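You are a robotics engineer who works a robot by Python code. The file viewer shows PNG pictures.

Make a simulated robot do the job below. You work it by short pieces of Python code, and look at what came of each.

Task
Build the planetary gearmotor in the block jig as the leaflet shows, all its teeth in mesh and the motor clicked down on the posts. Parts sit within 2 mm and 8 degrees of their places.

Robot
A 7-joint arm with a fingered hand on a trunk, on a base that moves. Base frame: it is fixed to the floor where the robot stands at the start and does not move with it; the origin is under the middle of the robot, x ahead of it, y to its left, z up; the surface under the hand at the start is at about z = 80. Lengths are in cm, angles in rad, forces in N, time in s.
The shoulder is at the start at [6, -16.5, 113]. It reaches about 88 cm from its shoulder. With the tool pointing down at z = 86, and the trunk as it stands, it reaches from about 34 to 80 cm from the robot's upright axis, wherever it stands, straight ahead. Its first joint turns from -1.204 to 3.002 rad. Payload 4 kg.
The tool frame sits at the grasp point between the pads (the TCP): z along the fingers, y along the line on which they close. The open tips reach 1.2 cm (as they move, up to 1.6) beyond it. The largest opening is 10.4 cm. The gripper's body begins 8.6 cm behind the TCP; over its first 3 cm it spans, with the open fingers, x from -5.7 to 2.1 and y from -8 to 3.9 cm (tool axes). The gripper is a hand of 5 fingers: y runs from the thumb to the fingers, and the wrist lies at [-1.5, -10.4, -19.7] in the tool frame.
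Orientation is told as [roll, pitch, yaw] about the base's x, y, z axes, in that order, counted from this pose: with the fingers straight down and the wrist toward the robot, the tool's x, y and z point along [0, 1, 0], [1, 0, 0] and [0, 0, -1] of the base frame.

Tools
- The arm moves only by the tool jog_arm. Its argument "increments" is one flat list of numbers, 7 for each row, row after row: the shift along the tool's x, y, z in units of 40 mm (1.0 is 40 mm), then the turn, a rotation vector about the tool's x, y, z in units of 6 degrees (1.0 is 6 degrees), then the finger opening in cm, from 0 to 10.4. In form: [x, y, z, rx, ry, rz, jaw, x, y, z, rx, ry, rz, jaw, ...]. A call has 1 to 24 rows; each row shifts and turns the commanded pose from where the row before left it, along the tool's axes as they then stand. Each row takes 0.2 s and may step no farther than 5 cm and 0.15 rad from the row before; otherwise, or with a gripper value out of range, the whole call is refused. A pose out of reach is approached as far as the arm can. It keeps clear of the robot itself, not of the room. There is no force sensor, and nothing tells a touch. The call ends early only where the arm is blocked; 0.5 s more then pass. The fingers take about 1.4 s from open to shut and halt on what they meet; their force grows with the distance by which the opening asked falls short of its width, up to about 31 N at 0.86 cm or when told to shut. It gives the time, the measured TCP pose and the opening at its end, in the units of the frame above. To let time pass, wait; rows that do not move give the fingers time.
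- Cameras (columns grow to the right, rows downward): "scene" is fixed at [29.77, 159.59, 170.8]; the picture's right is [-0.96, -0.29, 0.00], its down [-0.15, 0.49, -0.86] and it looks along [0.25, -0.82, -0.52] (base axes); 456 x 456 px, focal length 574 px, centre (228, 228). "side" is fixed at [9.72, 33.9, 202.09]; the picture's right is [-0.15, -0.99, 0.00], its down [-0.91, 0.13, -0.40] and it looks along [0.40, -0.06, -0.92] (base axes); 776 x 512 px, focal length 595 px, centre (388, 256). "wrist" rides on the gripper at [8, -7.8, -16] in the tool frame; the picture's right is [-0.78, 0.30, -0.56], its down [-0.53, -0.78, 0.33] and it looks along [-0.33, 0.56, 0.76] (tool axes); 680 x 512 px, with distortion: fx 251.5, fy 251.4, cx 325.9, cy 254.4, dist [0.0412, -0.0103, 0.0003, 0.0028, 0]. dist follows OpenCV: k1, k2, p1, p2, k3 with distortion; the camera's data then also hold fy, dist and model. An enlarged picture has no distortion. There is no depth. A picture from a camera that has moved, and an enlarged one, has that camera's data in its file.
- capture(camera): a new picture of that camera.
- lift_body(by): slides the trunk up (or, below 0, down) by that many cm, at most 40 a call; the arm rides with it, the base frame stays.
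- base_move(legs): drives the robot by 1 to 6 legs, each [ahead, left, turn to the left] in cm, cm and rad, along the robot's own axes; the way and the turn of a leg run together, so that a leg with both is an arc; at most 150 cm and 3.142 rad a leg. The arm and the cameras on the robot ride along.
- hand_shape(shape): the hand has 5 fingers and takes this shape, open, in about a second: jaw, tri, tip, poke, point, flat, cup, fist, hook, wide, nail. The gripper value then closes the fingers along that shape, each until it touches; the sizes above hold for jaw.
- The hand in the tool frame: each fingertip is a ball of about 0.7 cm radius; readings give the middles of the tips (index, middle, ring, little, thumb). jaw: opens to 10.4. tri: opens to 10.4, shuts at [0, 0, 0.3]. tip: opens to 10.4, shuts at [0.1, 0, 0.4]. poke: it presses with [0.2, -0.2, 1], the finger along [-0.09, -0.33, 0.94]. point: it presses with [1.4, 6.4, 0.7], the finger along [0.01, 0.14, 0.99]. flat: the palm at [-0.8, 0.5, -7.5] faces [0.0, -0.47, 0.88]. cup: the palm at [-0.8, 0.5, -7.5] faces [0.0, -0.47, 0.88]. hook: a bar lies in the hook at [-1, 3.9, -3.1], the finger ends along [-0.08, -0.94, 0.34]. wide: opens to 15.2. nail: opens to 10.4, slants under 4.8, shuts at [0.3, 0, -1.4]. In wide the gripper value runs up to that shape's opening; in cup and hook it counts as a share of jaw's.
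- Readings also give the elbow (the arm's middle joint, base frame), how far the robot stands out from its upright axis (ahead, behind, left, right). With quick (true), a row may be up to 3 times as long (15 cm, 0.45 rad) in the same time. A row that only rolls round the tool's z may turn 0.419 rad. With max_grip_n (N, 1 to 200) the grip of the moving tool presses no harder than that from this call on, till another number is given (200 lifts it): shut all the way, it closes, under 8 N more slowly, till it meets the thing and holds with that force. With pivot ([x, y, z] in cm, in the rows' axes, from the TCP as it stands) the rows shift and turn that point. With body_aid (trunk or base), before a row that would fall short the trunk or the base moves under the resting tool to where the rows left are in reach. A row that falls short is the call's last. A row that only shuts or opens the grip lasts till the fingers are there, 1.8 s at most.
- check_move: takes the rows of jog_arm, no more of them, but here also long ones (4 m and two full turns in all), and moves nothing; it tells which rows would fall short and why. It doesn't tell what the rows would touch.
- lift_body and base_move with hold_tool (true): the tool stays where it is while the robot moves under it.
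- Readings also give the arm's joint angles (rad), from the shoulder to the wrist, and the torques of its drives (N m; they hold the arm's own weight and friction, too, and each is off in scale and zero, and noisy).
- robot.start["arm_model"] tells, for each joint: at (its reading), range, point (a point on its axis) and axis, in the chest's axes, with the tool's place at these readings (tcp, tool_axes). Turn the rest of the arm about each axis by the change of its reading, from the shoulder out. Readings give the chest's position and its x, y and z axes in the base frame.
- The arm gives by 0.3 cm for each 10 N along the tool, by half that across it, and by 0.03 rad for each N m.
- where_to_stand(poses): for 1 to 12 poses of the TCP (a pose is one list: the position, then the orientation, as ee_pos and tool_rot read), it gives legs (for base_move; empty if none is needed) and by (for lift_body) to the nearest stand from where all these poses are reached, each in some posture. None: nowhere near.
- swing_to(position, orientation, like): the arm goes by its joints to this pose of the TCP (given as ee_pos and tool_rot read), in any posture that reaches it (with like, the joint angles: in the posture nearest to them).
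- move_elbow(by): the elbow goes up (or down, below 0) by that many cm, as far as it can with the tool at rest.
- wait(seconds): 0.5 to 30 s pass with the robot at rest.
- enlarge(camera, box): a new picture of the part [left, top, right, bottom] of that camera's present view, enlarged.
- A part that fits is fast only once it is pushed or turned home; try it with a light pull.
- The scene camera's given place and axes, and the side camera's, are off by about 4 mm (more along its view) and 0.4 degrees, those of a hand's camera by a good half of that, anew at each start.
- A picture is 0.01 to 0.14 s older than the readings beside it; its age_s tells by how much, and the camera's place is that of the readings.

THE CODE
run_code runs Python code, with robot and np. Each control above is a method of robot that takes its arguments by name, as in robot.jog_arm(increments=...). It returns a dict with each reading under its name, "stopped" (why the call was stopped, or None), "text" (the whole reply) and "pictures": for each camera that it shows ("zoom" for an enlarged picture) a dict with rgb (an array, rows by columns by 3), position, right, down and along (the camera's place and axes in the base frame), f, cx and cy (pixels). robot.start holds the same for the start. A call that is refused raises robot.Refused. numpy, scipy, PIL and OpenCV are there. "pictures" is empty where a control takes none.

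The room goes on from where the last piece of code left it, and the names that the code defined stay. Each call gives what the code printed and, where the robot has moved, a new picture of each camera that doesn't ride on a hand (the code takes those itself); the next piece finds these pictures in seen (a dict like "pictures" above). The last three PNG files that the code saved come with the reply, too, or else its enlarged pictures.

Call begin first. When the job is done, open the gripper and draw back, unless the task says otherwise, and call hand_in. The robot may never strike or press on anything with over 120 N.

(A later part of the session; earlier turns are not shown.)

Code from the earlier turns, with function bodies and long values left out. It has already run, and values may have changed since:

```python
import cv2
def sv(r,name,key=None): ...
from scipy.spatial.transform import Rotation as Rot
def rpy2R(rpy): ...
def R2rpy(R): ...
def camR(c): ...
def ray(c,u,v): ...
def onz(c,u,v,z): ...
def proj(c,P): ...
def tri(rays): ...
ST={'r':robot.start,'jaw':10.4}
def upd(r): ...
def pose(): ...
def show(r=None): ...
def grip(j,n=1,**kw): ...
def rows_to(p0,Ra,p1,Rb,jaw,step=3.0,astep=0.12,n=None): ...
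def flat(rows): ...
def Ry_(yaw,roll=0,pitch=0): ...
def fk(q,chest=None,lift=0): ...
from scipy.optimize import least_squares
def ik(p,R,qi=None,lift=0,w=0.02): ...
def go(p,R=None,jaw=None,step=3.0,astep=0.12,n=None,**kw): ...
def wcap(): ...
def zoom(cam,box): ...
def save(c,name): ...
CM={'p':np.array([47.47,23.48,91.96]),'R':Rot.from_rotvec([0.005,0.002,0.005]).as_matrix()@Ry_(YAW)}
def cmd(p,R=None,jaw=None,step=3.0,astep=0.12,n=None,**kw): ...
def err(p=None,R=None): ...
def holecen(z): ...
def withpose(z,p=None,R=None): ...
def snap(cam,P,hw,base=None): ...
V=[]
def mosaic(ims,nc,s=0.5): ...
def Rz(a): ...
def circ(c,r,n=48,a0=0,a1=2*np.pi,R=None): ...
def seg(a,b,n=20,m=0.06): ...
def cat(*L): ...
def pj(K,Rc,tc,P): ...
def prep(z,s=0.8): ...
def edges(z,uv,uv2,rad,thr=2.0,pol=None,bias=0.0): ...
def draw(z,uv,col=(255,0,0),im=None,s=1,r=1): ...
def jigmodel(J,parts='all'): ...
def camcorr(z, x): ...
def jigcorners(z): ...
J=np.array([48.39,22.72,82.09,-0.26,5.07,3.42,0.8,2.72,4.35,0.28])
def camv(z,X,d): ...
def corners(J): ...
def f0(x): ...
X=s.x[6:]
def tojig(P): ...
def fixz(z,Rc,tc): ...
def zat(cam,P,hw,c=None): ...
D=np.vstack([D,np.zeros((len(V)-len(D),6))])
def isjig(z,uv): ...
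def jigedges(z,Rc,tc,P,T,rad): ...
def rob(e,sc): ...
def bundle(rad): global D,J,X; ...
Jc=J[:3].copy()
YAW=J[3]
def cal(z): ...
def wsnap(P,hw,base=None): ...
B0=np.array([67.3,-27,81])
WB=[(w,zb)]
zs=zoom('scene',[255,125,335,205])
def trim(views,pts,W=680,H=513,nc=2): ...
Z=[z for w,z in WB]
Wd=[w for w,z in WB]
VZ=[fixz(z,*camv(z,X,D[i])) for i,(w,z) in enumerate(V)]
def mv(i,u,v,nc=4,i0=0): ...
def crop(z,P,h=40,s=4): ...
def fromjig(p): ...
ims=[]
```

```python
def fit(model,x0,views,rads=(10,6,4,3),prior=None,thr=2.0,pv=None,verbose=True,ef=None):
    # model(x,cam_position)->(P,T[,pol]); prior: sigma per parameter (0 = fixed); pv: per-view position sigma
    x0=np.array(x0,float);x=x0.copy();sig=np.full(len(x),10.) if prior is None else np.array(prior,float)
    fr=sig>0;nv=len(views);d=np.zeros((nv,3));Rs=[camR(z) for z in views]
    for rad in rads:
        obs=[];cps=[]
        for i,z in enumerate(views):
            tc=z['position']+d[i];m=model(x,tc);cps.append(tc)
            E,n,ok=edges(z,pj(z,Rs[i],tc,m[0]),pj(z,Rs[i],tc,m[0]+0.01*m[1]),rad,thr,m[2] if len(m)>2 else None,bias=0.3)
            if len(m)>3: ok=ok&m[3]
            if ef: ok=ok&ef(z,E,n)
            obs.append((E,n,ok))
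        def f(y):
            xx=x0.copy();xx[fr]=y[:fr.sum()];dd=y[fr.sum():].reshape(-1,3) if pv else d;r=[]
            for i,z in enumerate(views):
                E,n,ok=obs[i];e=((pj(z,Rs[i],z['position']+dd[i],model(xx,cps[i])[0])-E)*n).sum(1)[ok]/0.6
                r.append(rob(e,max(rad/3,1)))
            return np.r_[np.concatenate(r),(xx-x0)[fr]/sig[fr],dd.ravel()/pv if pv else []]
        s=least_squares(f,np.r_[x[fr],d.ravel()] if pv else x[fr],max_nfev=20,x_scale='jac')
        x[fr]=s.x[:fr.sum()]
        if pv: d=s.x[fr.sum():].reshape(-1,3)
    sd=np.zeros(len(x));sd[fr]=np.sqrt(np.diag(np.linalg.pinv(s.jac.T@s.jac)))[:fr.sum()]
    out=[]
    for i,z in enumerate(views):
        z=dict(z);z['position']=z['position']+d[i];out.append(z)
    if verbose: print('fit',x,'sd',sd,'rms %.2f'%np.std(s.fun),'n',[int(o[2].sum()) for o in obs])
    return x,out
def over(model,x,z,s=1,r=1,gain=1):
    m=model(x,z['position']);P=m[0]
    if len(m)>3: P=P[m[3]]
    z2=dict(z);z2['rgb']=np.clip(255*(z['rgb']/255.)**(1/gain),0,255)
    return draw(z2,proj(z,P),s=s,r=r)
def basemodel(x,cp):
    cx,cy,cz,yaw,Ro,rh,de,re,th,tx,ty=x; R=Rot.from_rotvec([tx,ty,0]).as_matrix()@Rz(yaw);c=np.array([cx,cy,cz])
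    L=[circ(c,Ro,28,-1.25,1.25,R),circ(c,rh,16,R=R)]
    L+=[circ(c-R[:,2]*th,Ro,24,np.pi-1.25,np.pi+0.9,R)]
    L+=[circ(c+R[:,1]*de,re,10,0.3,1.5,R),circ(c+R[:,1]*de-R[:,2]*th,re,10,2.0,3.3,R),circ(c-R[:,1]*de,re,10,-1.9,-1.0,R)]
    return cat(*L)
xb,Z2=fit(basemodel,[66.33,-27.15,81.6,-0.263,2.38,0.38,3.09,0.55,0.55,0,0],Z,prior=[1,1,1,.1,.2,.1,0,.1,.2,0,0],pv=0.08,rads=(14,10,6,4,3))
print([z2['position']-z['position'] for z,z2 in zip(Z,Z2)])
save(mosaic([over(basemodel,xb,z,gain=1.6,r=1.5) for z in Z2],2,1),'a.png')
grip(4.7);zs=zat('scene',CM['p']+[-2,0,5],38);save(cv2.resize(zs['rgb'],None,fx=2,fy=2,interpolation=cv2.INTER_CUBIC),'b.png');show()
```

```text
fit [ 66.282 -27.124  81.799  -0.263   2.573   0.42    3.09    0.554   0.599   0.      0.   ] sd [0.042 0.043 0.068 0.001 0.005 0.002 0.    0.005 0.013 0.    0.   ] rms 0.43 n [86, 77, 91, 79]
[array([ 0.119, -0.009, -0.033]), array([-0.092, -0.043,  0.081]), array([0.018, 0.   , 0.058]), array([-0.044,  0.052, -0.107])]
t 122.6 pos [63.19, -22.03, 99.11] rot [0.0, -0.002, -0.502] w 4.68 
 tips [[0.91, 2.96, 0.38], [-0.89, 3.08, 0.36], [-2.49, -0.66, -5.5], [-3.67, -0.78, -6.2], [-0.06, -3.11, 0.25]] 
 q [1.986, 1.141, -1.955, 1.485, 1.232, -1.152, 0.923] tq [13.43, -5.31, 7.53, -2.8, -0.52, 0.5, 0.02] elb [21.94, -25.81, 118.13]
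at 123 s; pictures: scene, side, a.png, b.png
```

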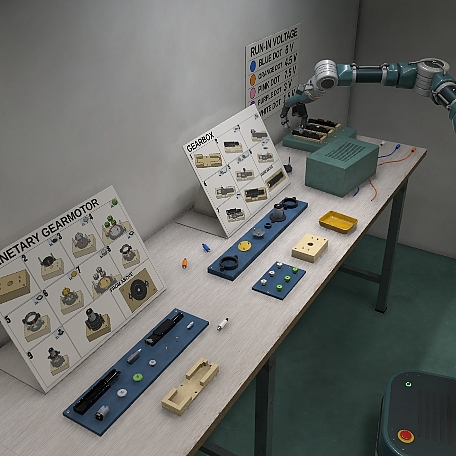

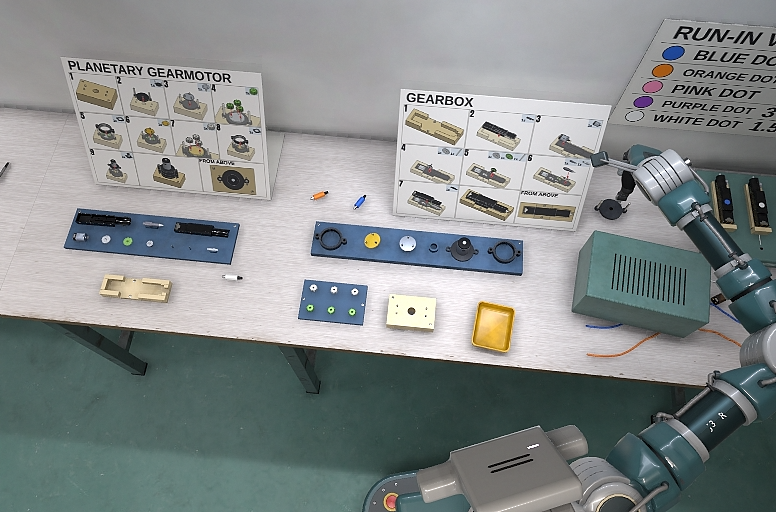

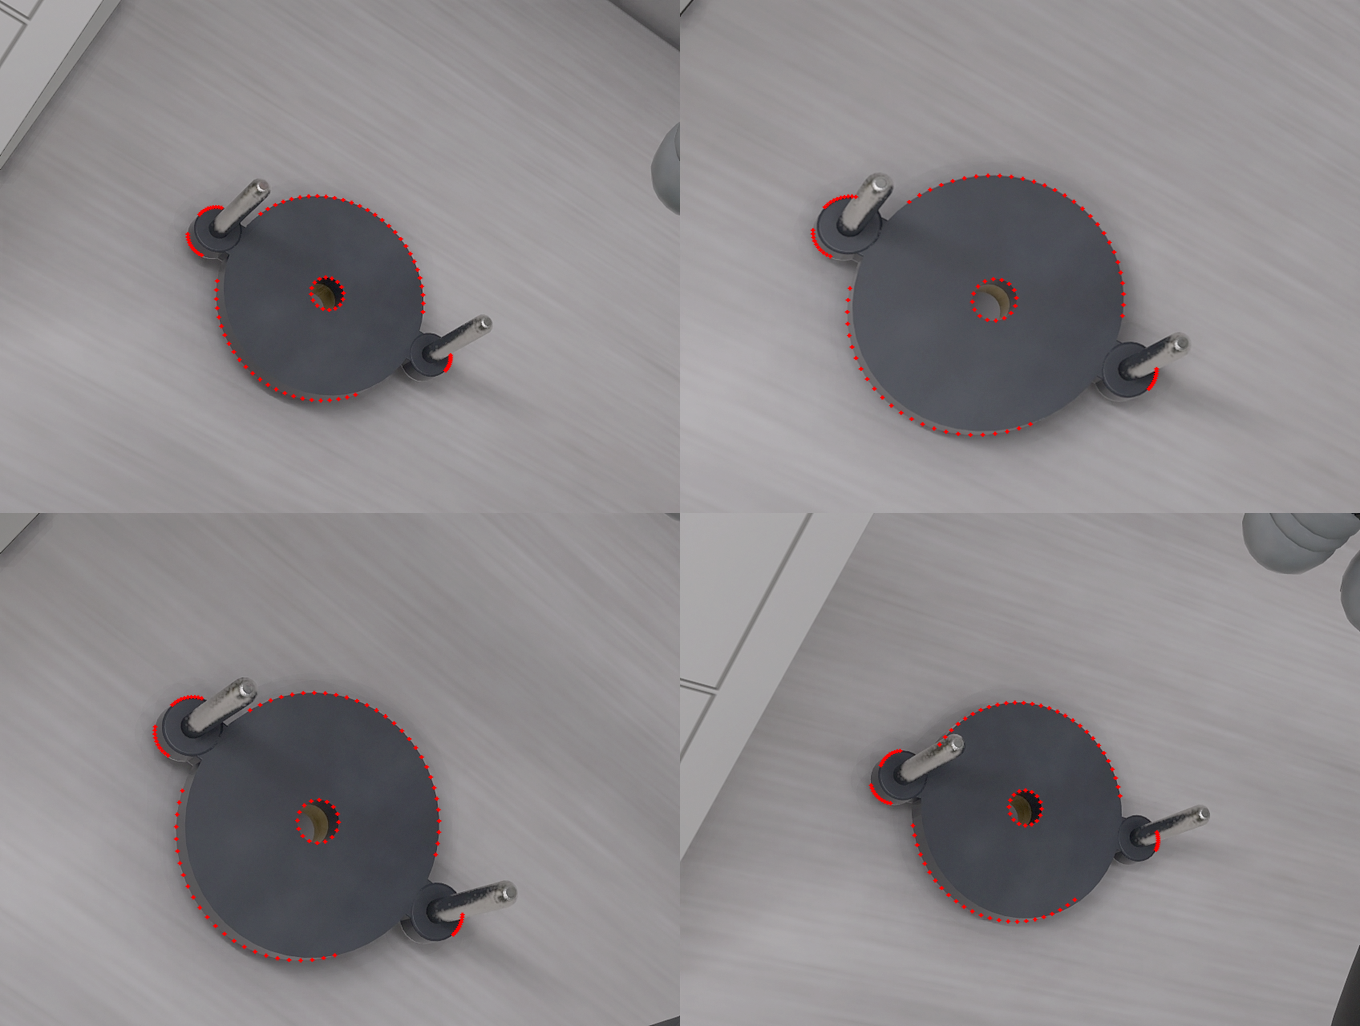

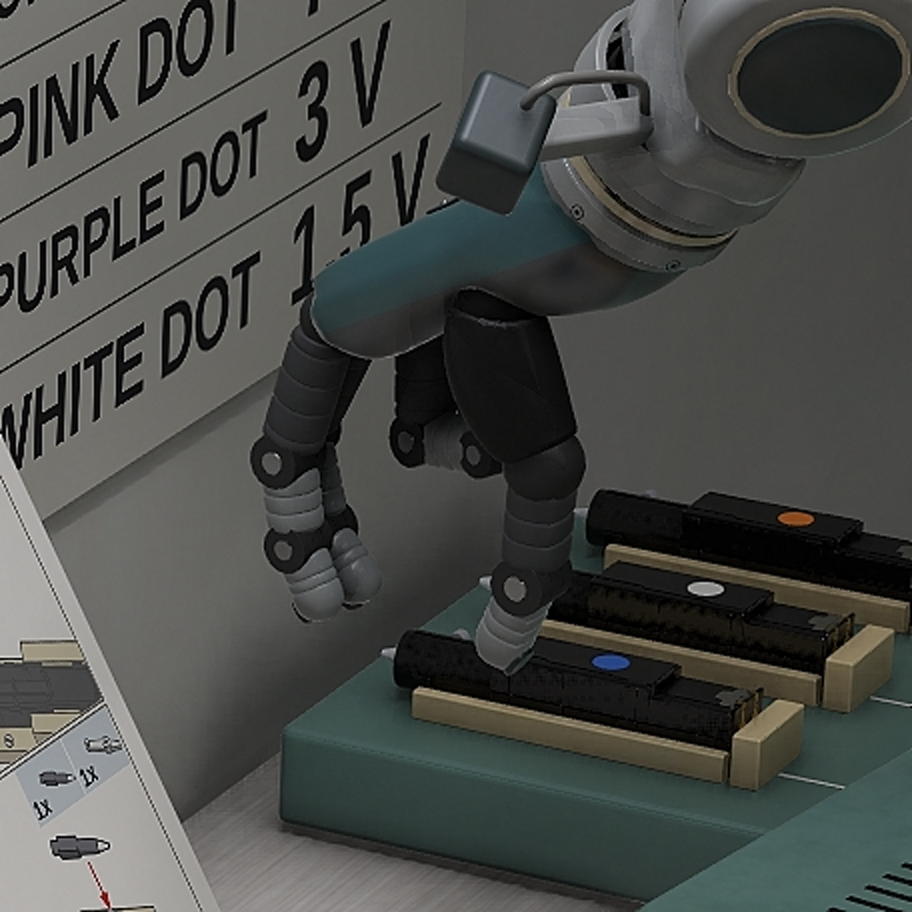

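```python
def csnap(P,hw):  # camera placed from the commanded tool pose: relative measures are free of reading noise
    w=withpose(wcap()); z=snap('wrist',P,hw,w); z['rep']=cal(z); return withpose(z)
def settle(t=0.6): upd(robot.wait(seconds=t))
cmd([66.2,-27.2,96],Ry_(-0.263),jaw=6.8);cmd([66.2,-27.2,87]);settle();print(err())
z=csnap(xb[:3],75)
x1,_=fit(basemodel,np.r_[xb[:3]-[0.1,0,0],xb[3:]],[z],prior=[1,1,1,.1,0,0,0,0,0,0,0],rads=(14,10,6,4,3))
save(over(basemodel,x1,z,gain=1.5,r=1.5),'a.png');save(wcap(),'b.png')
```

```text
(array([ 0.11,  0.08, -0.02]), array([-0.001, -0.004,  0.001]))
fit [ 66.267 -27.086  81.626  -0.264   2.573   0.42    3.09    0.554   0.599   0.      0.   ] sd [0.004 0.005 0.013 0.001 0.    0.    0.    0.    0.    0.    0.   ] rms 0.48 n [87]
at 125 s; pictures: scene, side, a.png, b.png
```

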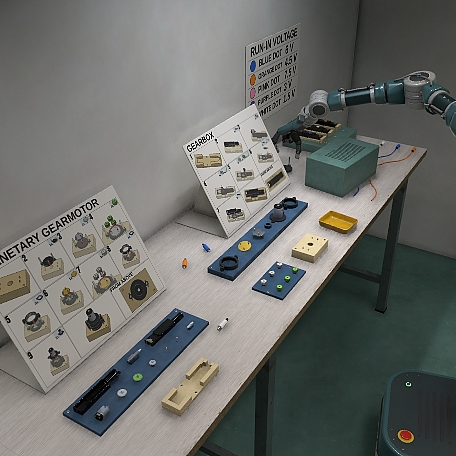

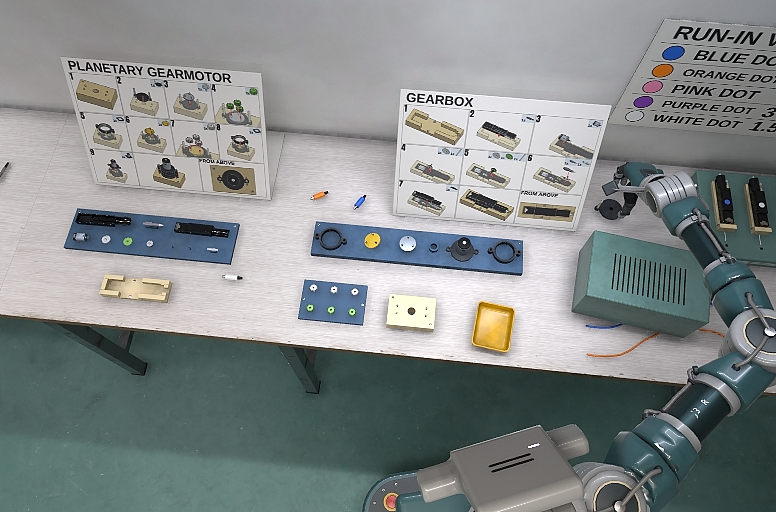

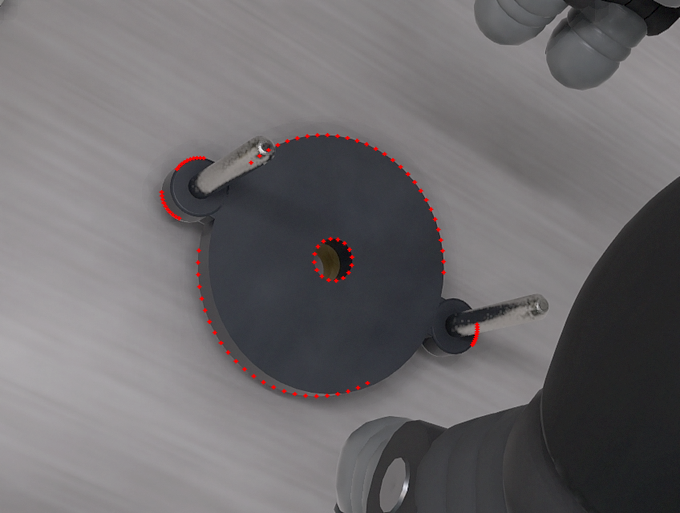

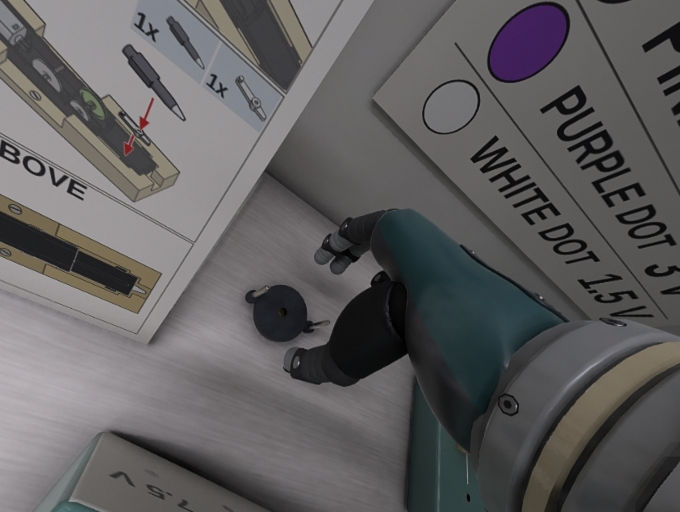

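```python
def tipsover(z,im=None,tips=None,idx=(0,1,4),s=1):
    tips=np.array(tips if tips is not None else ST['r']['fingertips'])
    for i in idx:
        P=z['cp']+z['cR']@tips[i]; d=P-z['position'];d/=np.linalg.norm(d);a=np.cross(d,[0,0,1.]);a/=np.linalg.norm(a);b=np.cross(d,a)
        im=draw(z,proj(z,circ(P,0.7,24,R=np.c_[a,b,d])[0]),(0,255,0),im,s)
    return im
Rg=Ry_(-0.263)
cmd(np.r_[x1[:2],84]-Rg@[0,0.06,0],Rg);cmd(np.r_[x1[:2],82.3]-Rg@[0,0.06,0],step=1);settle();print(err())
z=csnap(x1[:3],85)
x2,_=fit(basemodel,x1,[z],prior=[1,1,1,.1,0,0,0,0,0,0,0],rads=(14,10,6,4,3))
print(CM['R'].T@(x2[:3]-CM['p']));show()
save(tipsover(z,over(basemodel,x2,z,gain=1.5,r=1.5)),'a.png');save(wcap(),'b.png')
```

```text
(array([0.011, 0.151, 0.03 ]), array([-0.001, -0.004,  0.001]))
fit [ 66.295 -27.127  81.517  -0.266   2.573   0.42    3.09    0.554   0.599   0.      0.   ] sd [0.005 0.006 0.012 0.001 0.    0.    0.    0.    0.    0.    0.   ] rms 0.33 n [76]
[-0.032  0.098  0.783]
t 127.5 pos [66.22, -26.92, 82.33] rot [0.0, -0.004, -0.262] w 6.84 
 tips [[0.9, 4.09, 0.4], [-0.83, 4.12, 0.4], [-2.49, -0.66, -5.5], [-3.54, -0.76, -6.18], [0.04, -4.25, 0.31]] 
 q [1.602, 1.068, -1.977, 1.141, 1.433, -0.627, 0.501] tq [15.07, -0.45, 6.58, -3.26, -0.24, 0.71, -0.01] elb [25.01, -24.56, 112.74]
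at 127 s; pictures: scene, side, a.png, b.png
```

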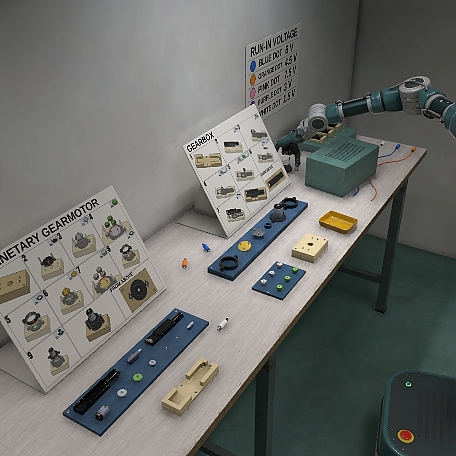

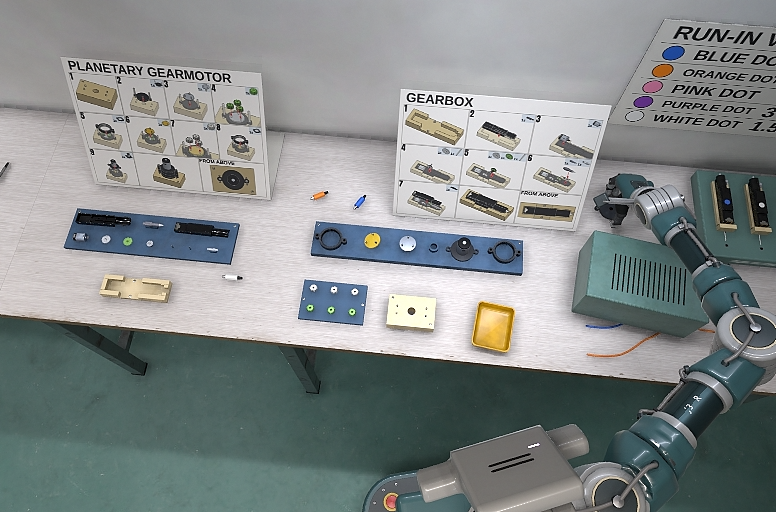

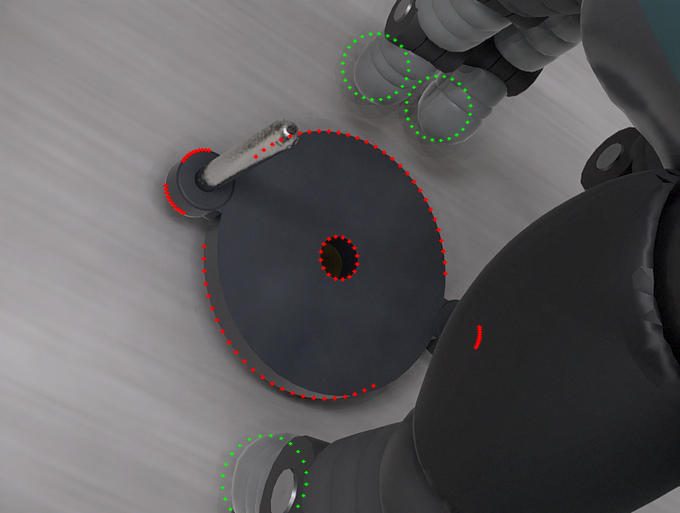

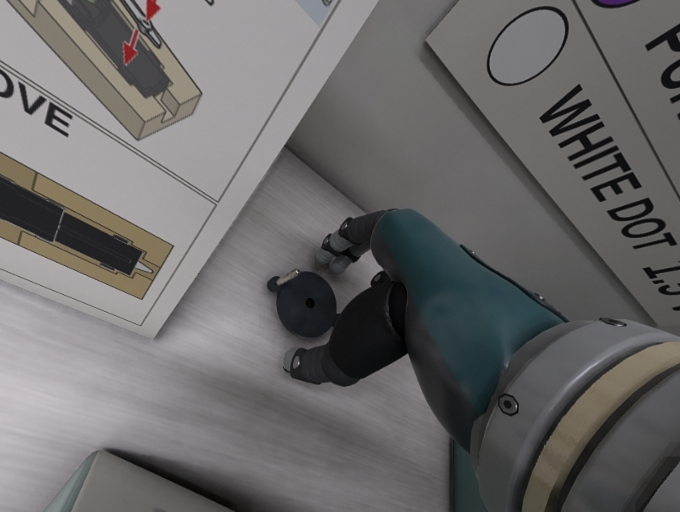

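```python
zn=z
def rep(z): 
    r=dict(z['rep']); return r
xb2,Z3=fit(basemodel,xb,Z+[rep(zn)],prior=[1,1,1,.1,.2,.1,.2,.1,.2,0,0],pv=0.06,rads=(20,14,10,6,4,3))
print([z2['position']-z['position'] for z,z2 in zip(Z+[rep(zn)],Z3)])
print(zn['position'],zn['rep']['position'])
zs=zoom('scene',[272,146,312,186]);save(cv2.resize(zs['rgb'],None,fx=2,fy=2,interpolation=cv2.INTER_CUBIC),'b.png')
zs2=zoom('side',[580,185,650,231]);save(zs2,'c.png')
```

```text
fit [ 66.368 -27.18   81.517  -0.263   2.596   0.423   3.117   0.558   0.601   0.      0.   ] sd [0.039 0.044 0.106 0.001 0.009 0.002 0.012 0.004 0.01  0.    0.   ] rms 0.43 n [83, 83, 90, 76, 78]
[array([ 0.089,  0.027, -0.009]), array([-0.069, -0.053,  0.073]), array([0.036, 0.017, 0.03 ]), array([-0.01 ,  0.128, -0.103]), array([-0.046, -0.119,  0.01 ])]
[ 60.909 -17.657  98.45 ] [ 60.903 -17.505  98.539]
at 127 s; pictures: b.png, c.png
```

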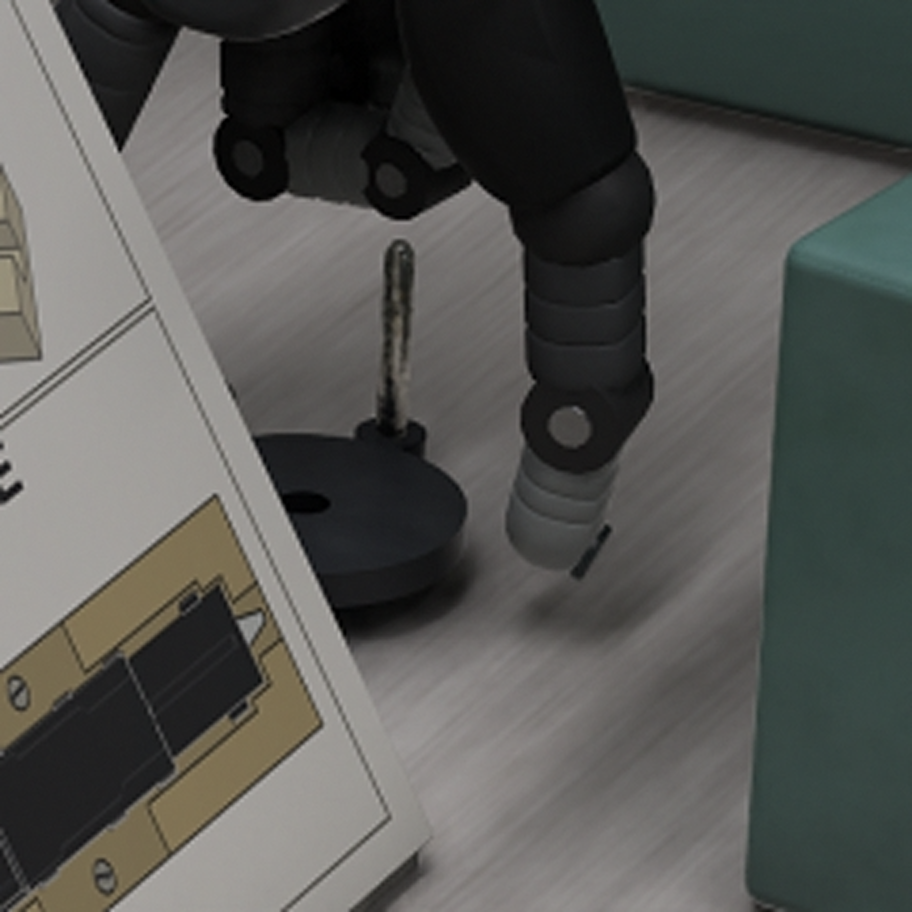

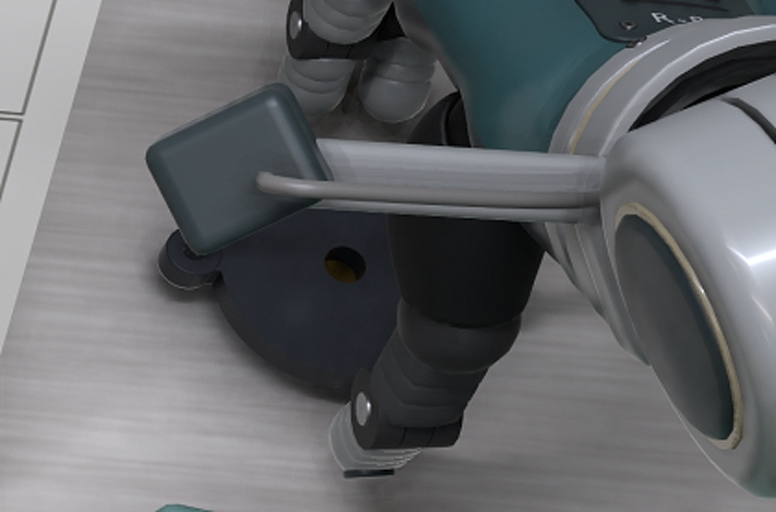

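```python
xb=xb2.copy()
cmd(CM['p']+[0.05,-0.03,-0.55]);settle()
z=csnap(x1[:3],85)
x2,_=fit(basemodel,np.r_[x2[:4],xb[4:]],[z],prior=[1,1,1,.1,0,0,0,0,0,0,0],rads=(14,10,6,4,3))
print(CM['R'].T@(x2[:3]-CM['p']));show()
save(tipsover(z,over(basemodel,x2,z,gain=1.5,r=1.5)),'a.png')
zs=zoom('scene',[272,146,312,186]);save(cv2.resize(zs['rgb'],None,fx=2,fy=2,interpolation=cv2.INTER_CUBIC),'b.png')
```

```text
fit [ 66.293 -27.2    81.428  -0.265   2.596   0.423   3.117   0.558   0.601   0.      0.   ] sd [0.005 0.006 0.012 0.001 0.    0.    0.    0.    0.    0.    0.   ] rms 0.39 n [75]
[-0.087  0.059  0.322]
t 128.7 pos [66.31, -27.03, 81.83] rot [0.0, -0.004, -0.262] w 6.84 
 tips [[0.9, 4.09, 0.4], [-0.83, 4.12, 0.4], [-2.49, -0.66, -5.5], [-3.54, -0.76, -6.18], [0.04, -4.25, 0.31]] 
 q [1.587, 1.059, -1.976, 1.127, 1.438, -0.614, 0.497] tq [14.94, 0.01, 6.51, -3.25, -0.2, 0.7, -0.01] elb [25.38, -24.45, 112.22]
at 129 s; pictures: scene, side, a.png, b.png
```

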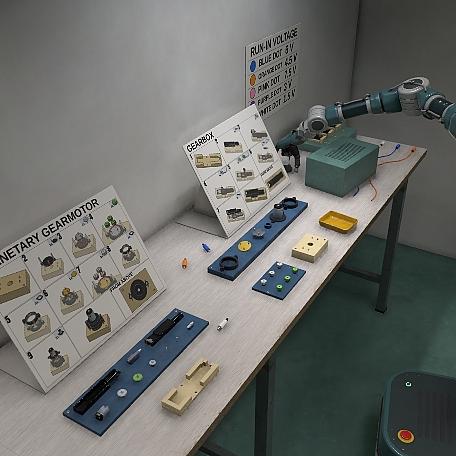

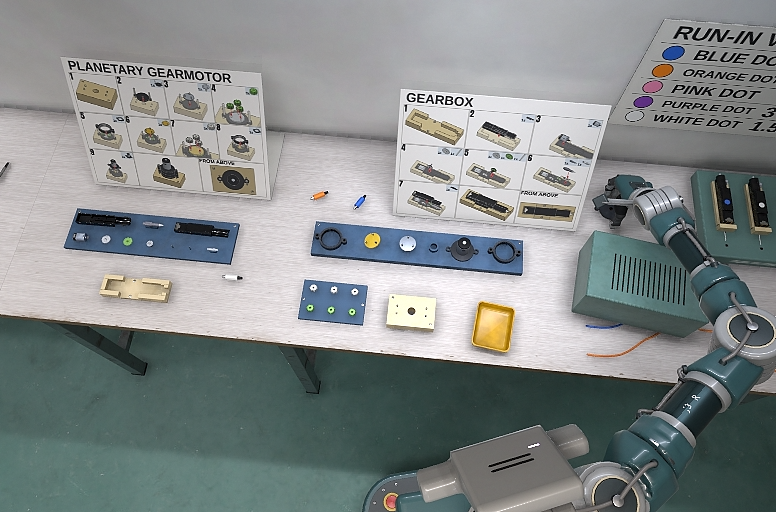

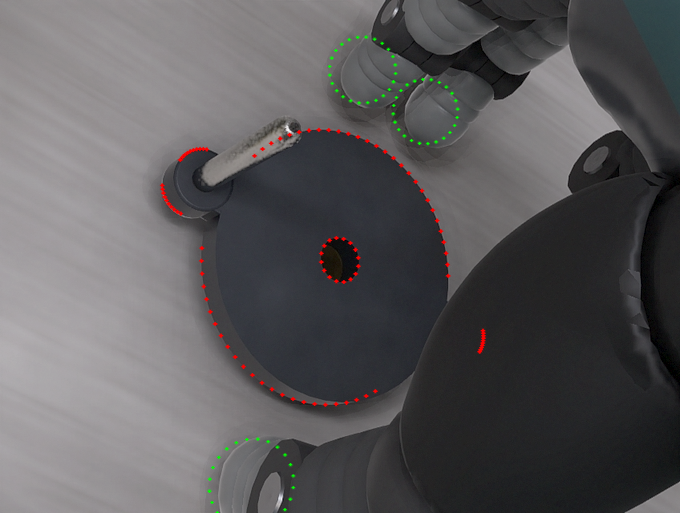

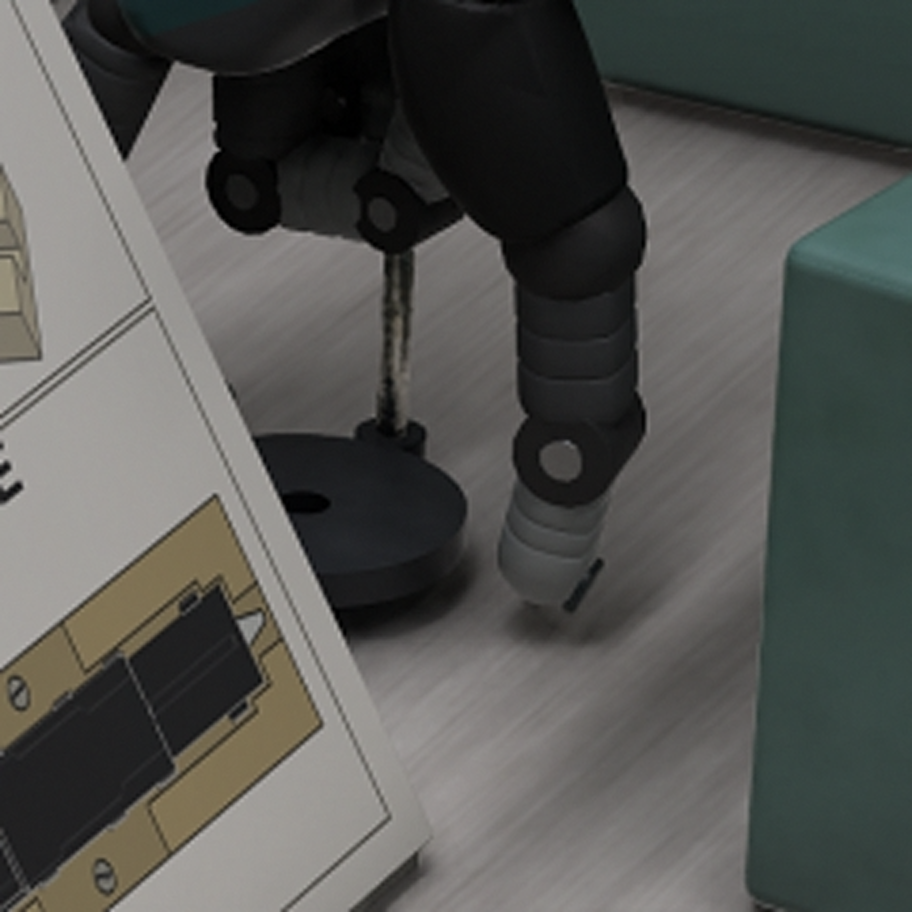

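```python
cmd(CM['p']+[0.0,-0.03,-0.12]);settle()
grip(5.8);grip(0,max_grip_n=7);settle();show()
z=csnap(x1[:3],85)
x3,_=fit(basemodel,x2,[z],prior=[1,1,1,.1,0,0,0,0,0,.1,.1],rads=(14,10,6,4,3))
print(CM['R'].T@(x3[:3]-CM['p']))
save(tipsover(z,over(basemodel,x3,z,gain=1.5,r=1.5)),'a.png')
zs=zoom('scene',[272,146,312,186]);save(cv2.resize(zs['rgb'],None,fx=2,fy=2,interpolation=cv2.INTER_CUBIC),'b.png')
```

```text
t 132.2 pos [66.29, -26.9, 81.65] rot [0.0, -0.004, -0.262] w 4.44 
 tips [[0.88, 2.87, 0.44], [-0.93, 2.92, 0.4], [-2.58, -0.65, -6.15], [-3.6, -0.86, -6.79], [0.0, -3.12, 0.31]] 
 q [1.583, 1.059, -1.974, 1.126, 1.438, -0.611, 0.496] tq [15.08, 0.05, 6.79, -3.36, -0.18, 0.72, -0.02] elb [25.38, -24.45, 112.22]
fit [ 66.195 -27.135  81.448  -0.282   2.596   0.423   3.117   0.558   0.601   0.009   0.005] sd [0.008 0.011 0.025 0.002 0.    0.    0.    0.    0.    0.004 0.004] rms 0.44 n [66]
[-0.021 -0.061  0.182]
at 132 s; pictures: scene, side, a.png, b.png
```

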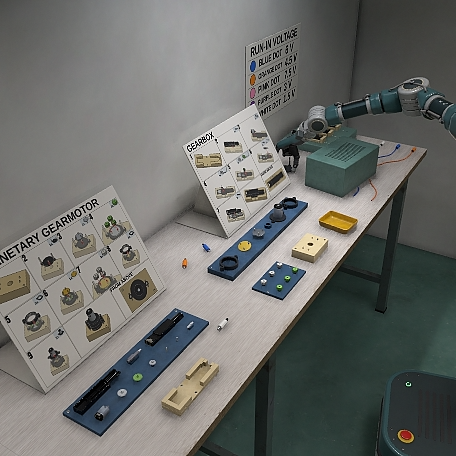

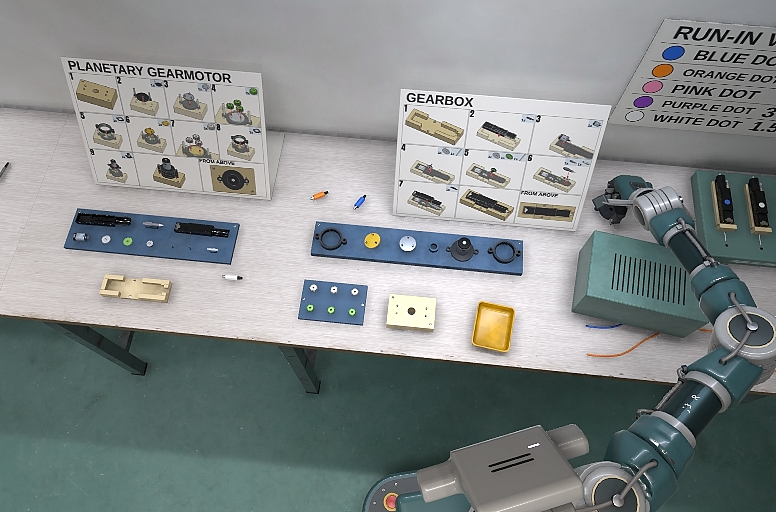

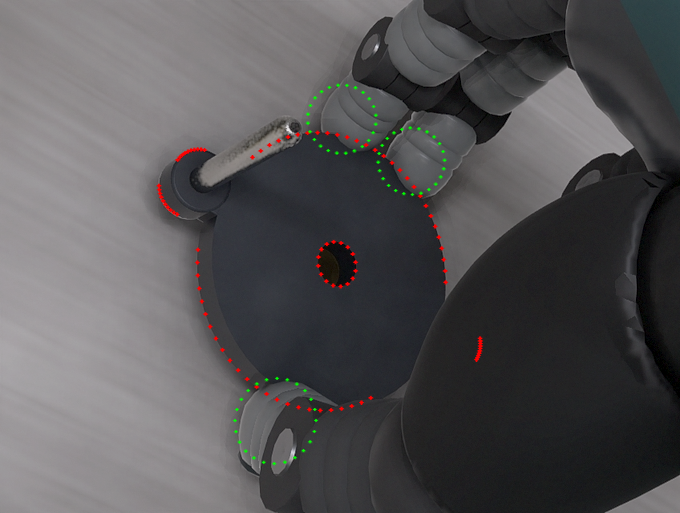

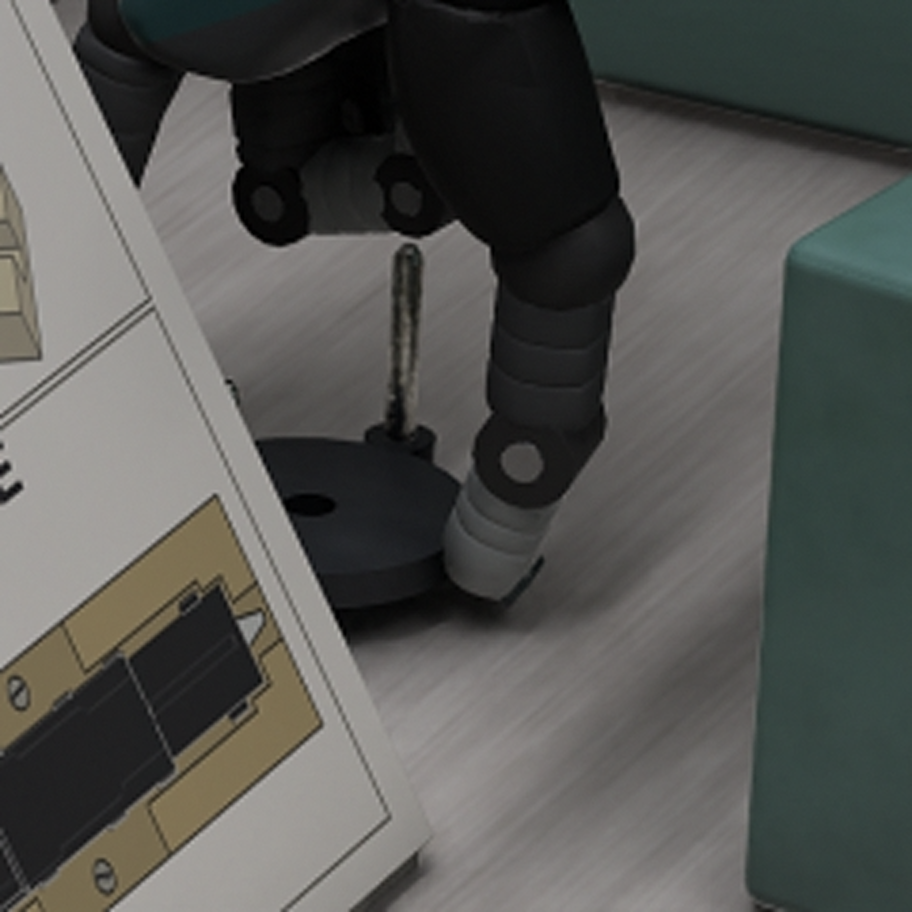

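```python
def intool(x): # part centre, yaw and tilt relative to the commanded tool
    return CM['R'].T@(x[:3]-CM['p'])
cmd(CM['p']+[0,0,2],step=0.5);settle();show()
z=csnap(CM['p'],85)
x4,_=fit(basemodel,x3+np.r_[0,0,2,np.zeros(8)],[z],prior=[1,1,1,.1,0,0,0,0,0,.1,.1],rads=(14,10,6,4,3))
print(intool(x4))
save(over(basemodel,x4,z,gain=1.5,r=1.5),'a.png')
zs=zoom('scene',[272,140,312,180]);save(cv2.resize(zs['rgb'],None,fx=2,fy=2,interpolation=cv2.INTER_CUBIC),'b.png')
```

```text
t 134.1 pos [66.36, -26.98, 83.66] rot [0.0, -0.004, -0.262] w 4.44 
 tips [[0.88, 2.87, 0.44], [-0.93, 2.92, 0.4], [-2.5, -0.55, -6.45], [-3.76, -0.67, -6.99], [0.0, -3.12, 0.31]] 
 q [1.616, 1.075, -1.957, 1.145, 1.436, -0.658, 0.485] tq [14.86, -0.97, 6.64, -3.1, -0.22, 0.73, -0.02] elb [24.89, -24.65, 112.99]
fit [ 66.189 -27.126  83.464  -0.279   2.596   0.423   3.117   0.558   0.601   0.013   0.008] sd [0.009 0.011 0.024 0.002 0.    0.    0.    0.    0.    0.004 0.004] rms 0.40 n [65]
[-0.014 -0.069  0.166]
at 134 s; pictures: scene, side, a.png, b.png
```

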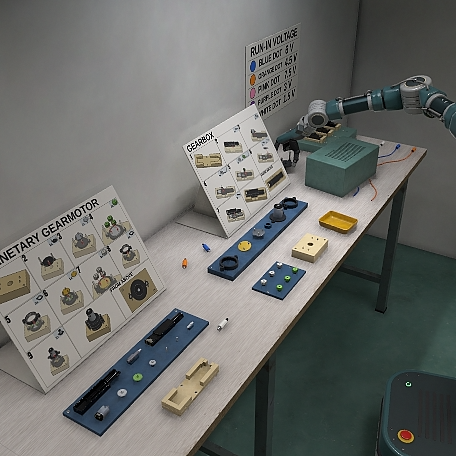

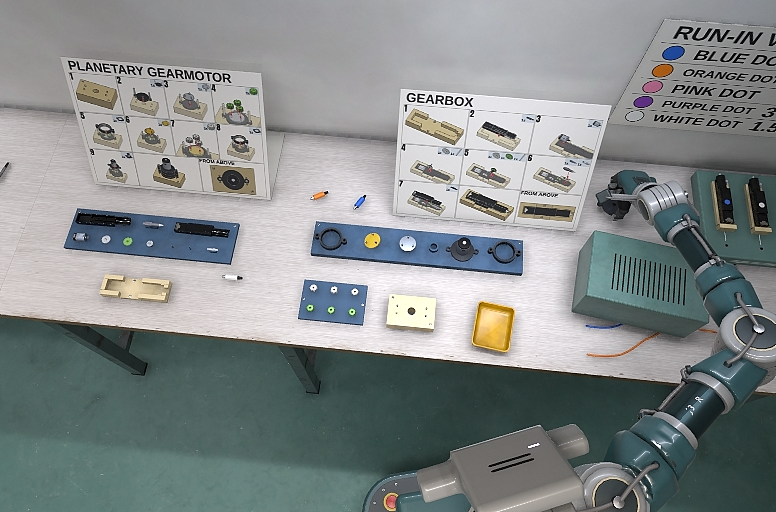

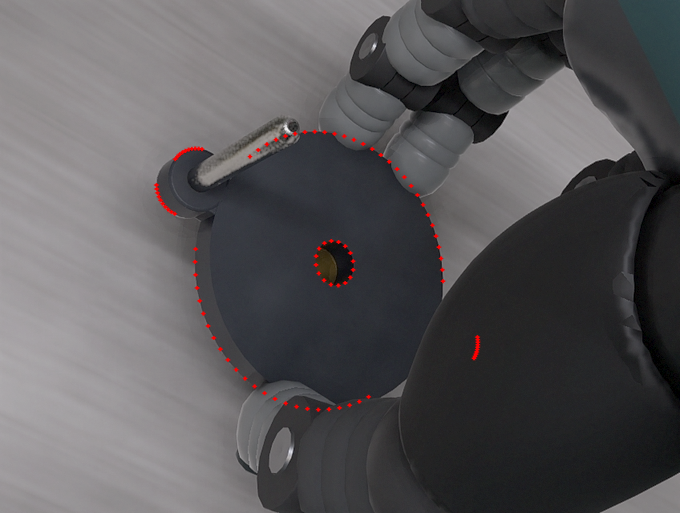

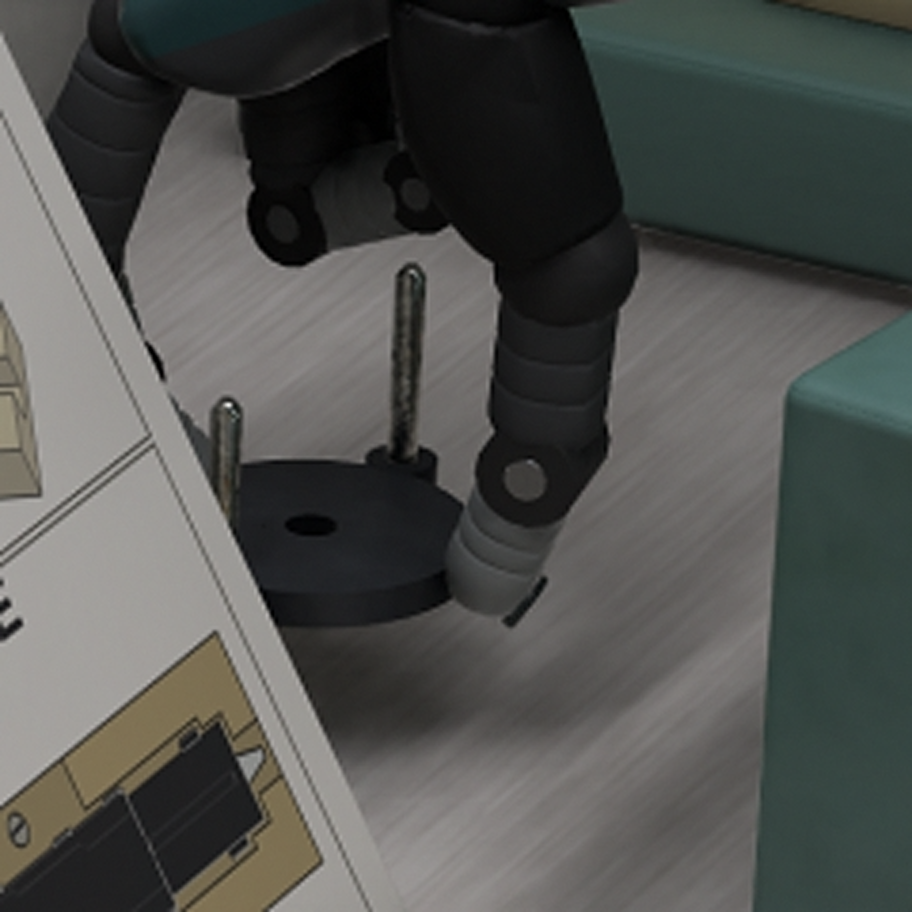

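```python
cmd([66,-27.1,98],step=2);cmd([56,-24,98],Ry_(-0.24),step=2);cmd([50,0,97],step=2.5);cmd([48.5,22.55,93],step=2.5);cmd([48.5,22.55,87],step=1.5);settle();show();print(err())
def jigef(z,E,n):
    a,la=isjig(z,E+3*n);b,lb=isjig(z,E-3*n); return (a|b)&(np.minimum(la,lb)>70)
def jm(x,cp): return jigmodel(np.r_[x[:4],J[4:]],parts='nohole')
def fitjig(z,x0=None,verbose=True):
    return fit(jm,J[:4] if x0 is None else x0,[z],prior=[.5,.5,.3,.02],rads=(16,10,6,4,3),ef=jigef,verbose=verbose)[0]
z=csnap(Jc+[0,0,1.5],100)
xj=fitjig(z)
x5,_=fit(basemodel,np.r_[CM['p']+CM['R']@[-0.014,-0.069,0.166],-0.256,x4[4:]],[z],prior=[1,1,1,.1,0,0,0,0,0,.1,.1],rads=(14,10,6,4,3))
print(intool(x5))
save(draw(z,proj(z,jm(xj,0)[0]),(0,255,0),over(basemodel,x5,z,gain=1.3,r=1.2)),'a.png')
zs=zat('scene',Jc+[0,0,2],30);save(cv2.resize(zs['rgb'],None,fx=2,fy=2,interpolation=cv2.INTER_CUBIC),'b.png')
```

```text
t 144.6 pos [48.64, 22.53, 87.1] rot [0.0, 0.0, -0.237] w 4.4 
 tips [[0.88, 2.87, 0.44], [-0.83, 2.82, 0.46], [-2.55, -0.48, -6.61], [-3.7, -0.49, -7.01], [0.0, -3.12, 0.31]] 
 q [1.721, 0.38, -1.934, 2.077, 0.939, -1.501, 2.04] tq [15.45, 0.44, 6.51, -1.99, -0.64, -0.34, -0.04] elb [38.93, -6.35, 117.49]
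(array([ 0.14, -0.02,  0.1 ]), array([0.   , 0.   , 0.003]))
fit [48.322 22.605 82.699 -0.259] sd [0.005 0.005 0.02  0.001] rms 0.33 n [54]
fit [48.386 22.596 86.839 -0.265  2.596  0.423  3.117  0.558  0.601 -0.022  0.009] sd [0.01  0.012 0.028 0.003 0.    0.    0.    0.    0.    0.006 0.005] rms 0.48 n [63]
[ 0.017 -0.121  0.161]
at 145 s; pictures: scene, side, a.png, b.png
```

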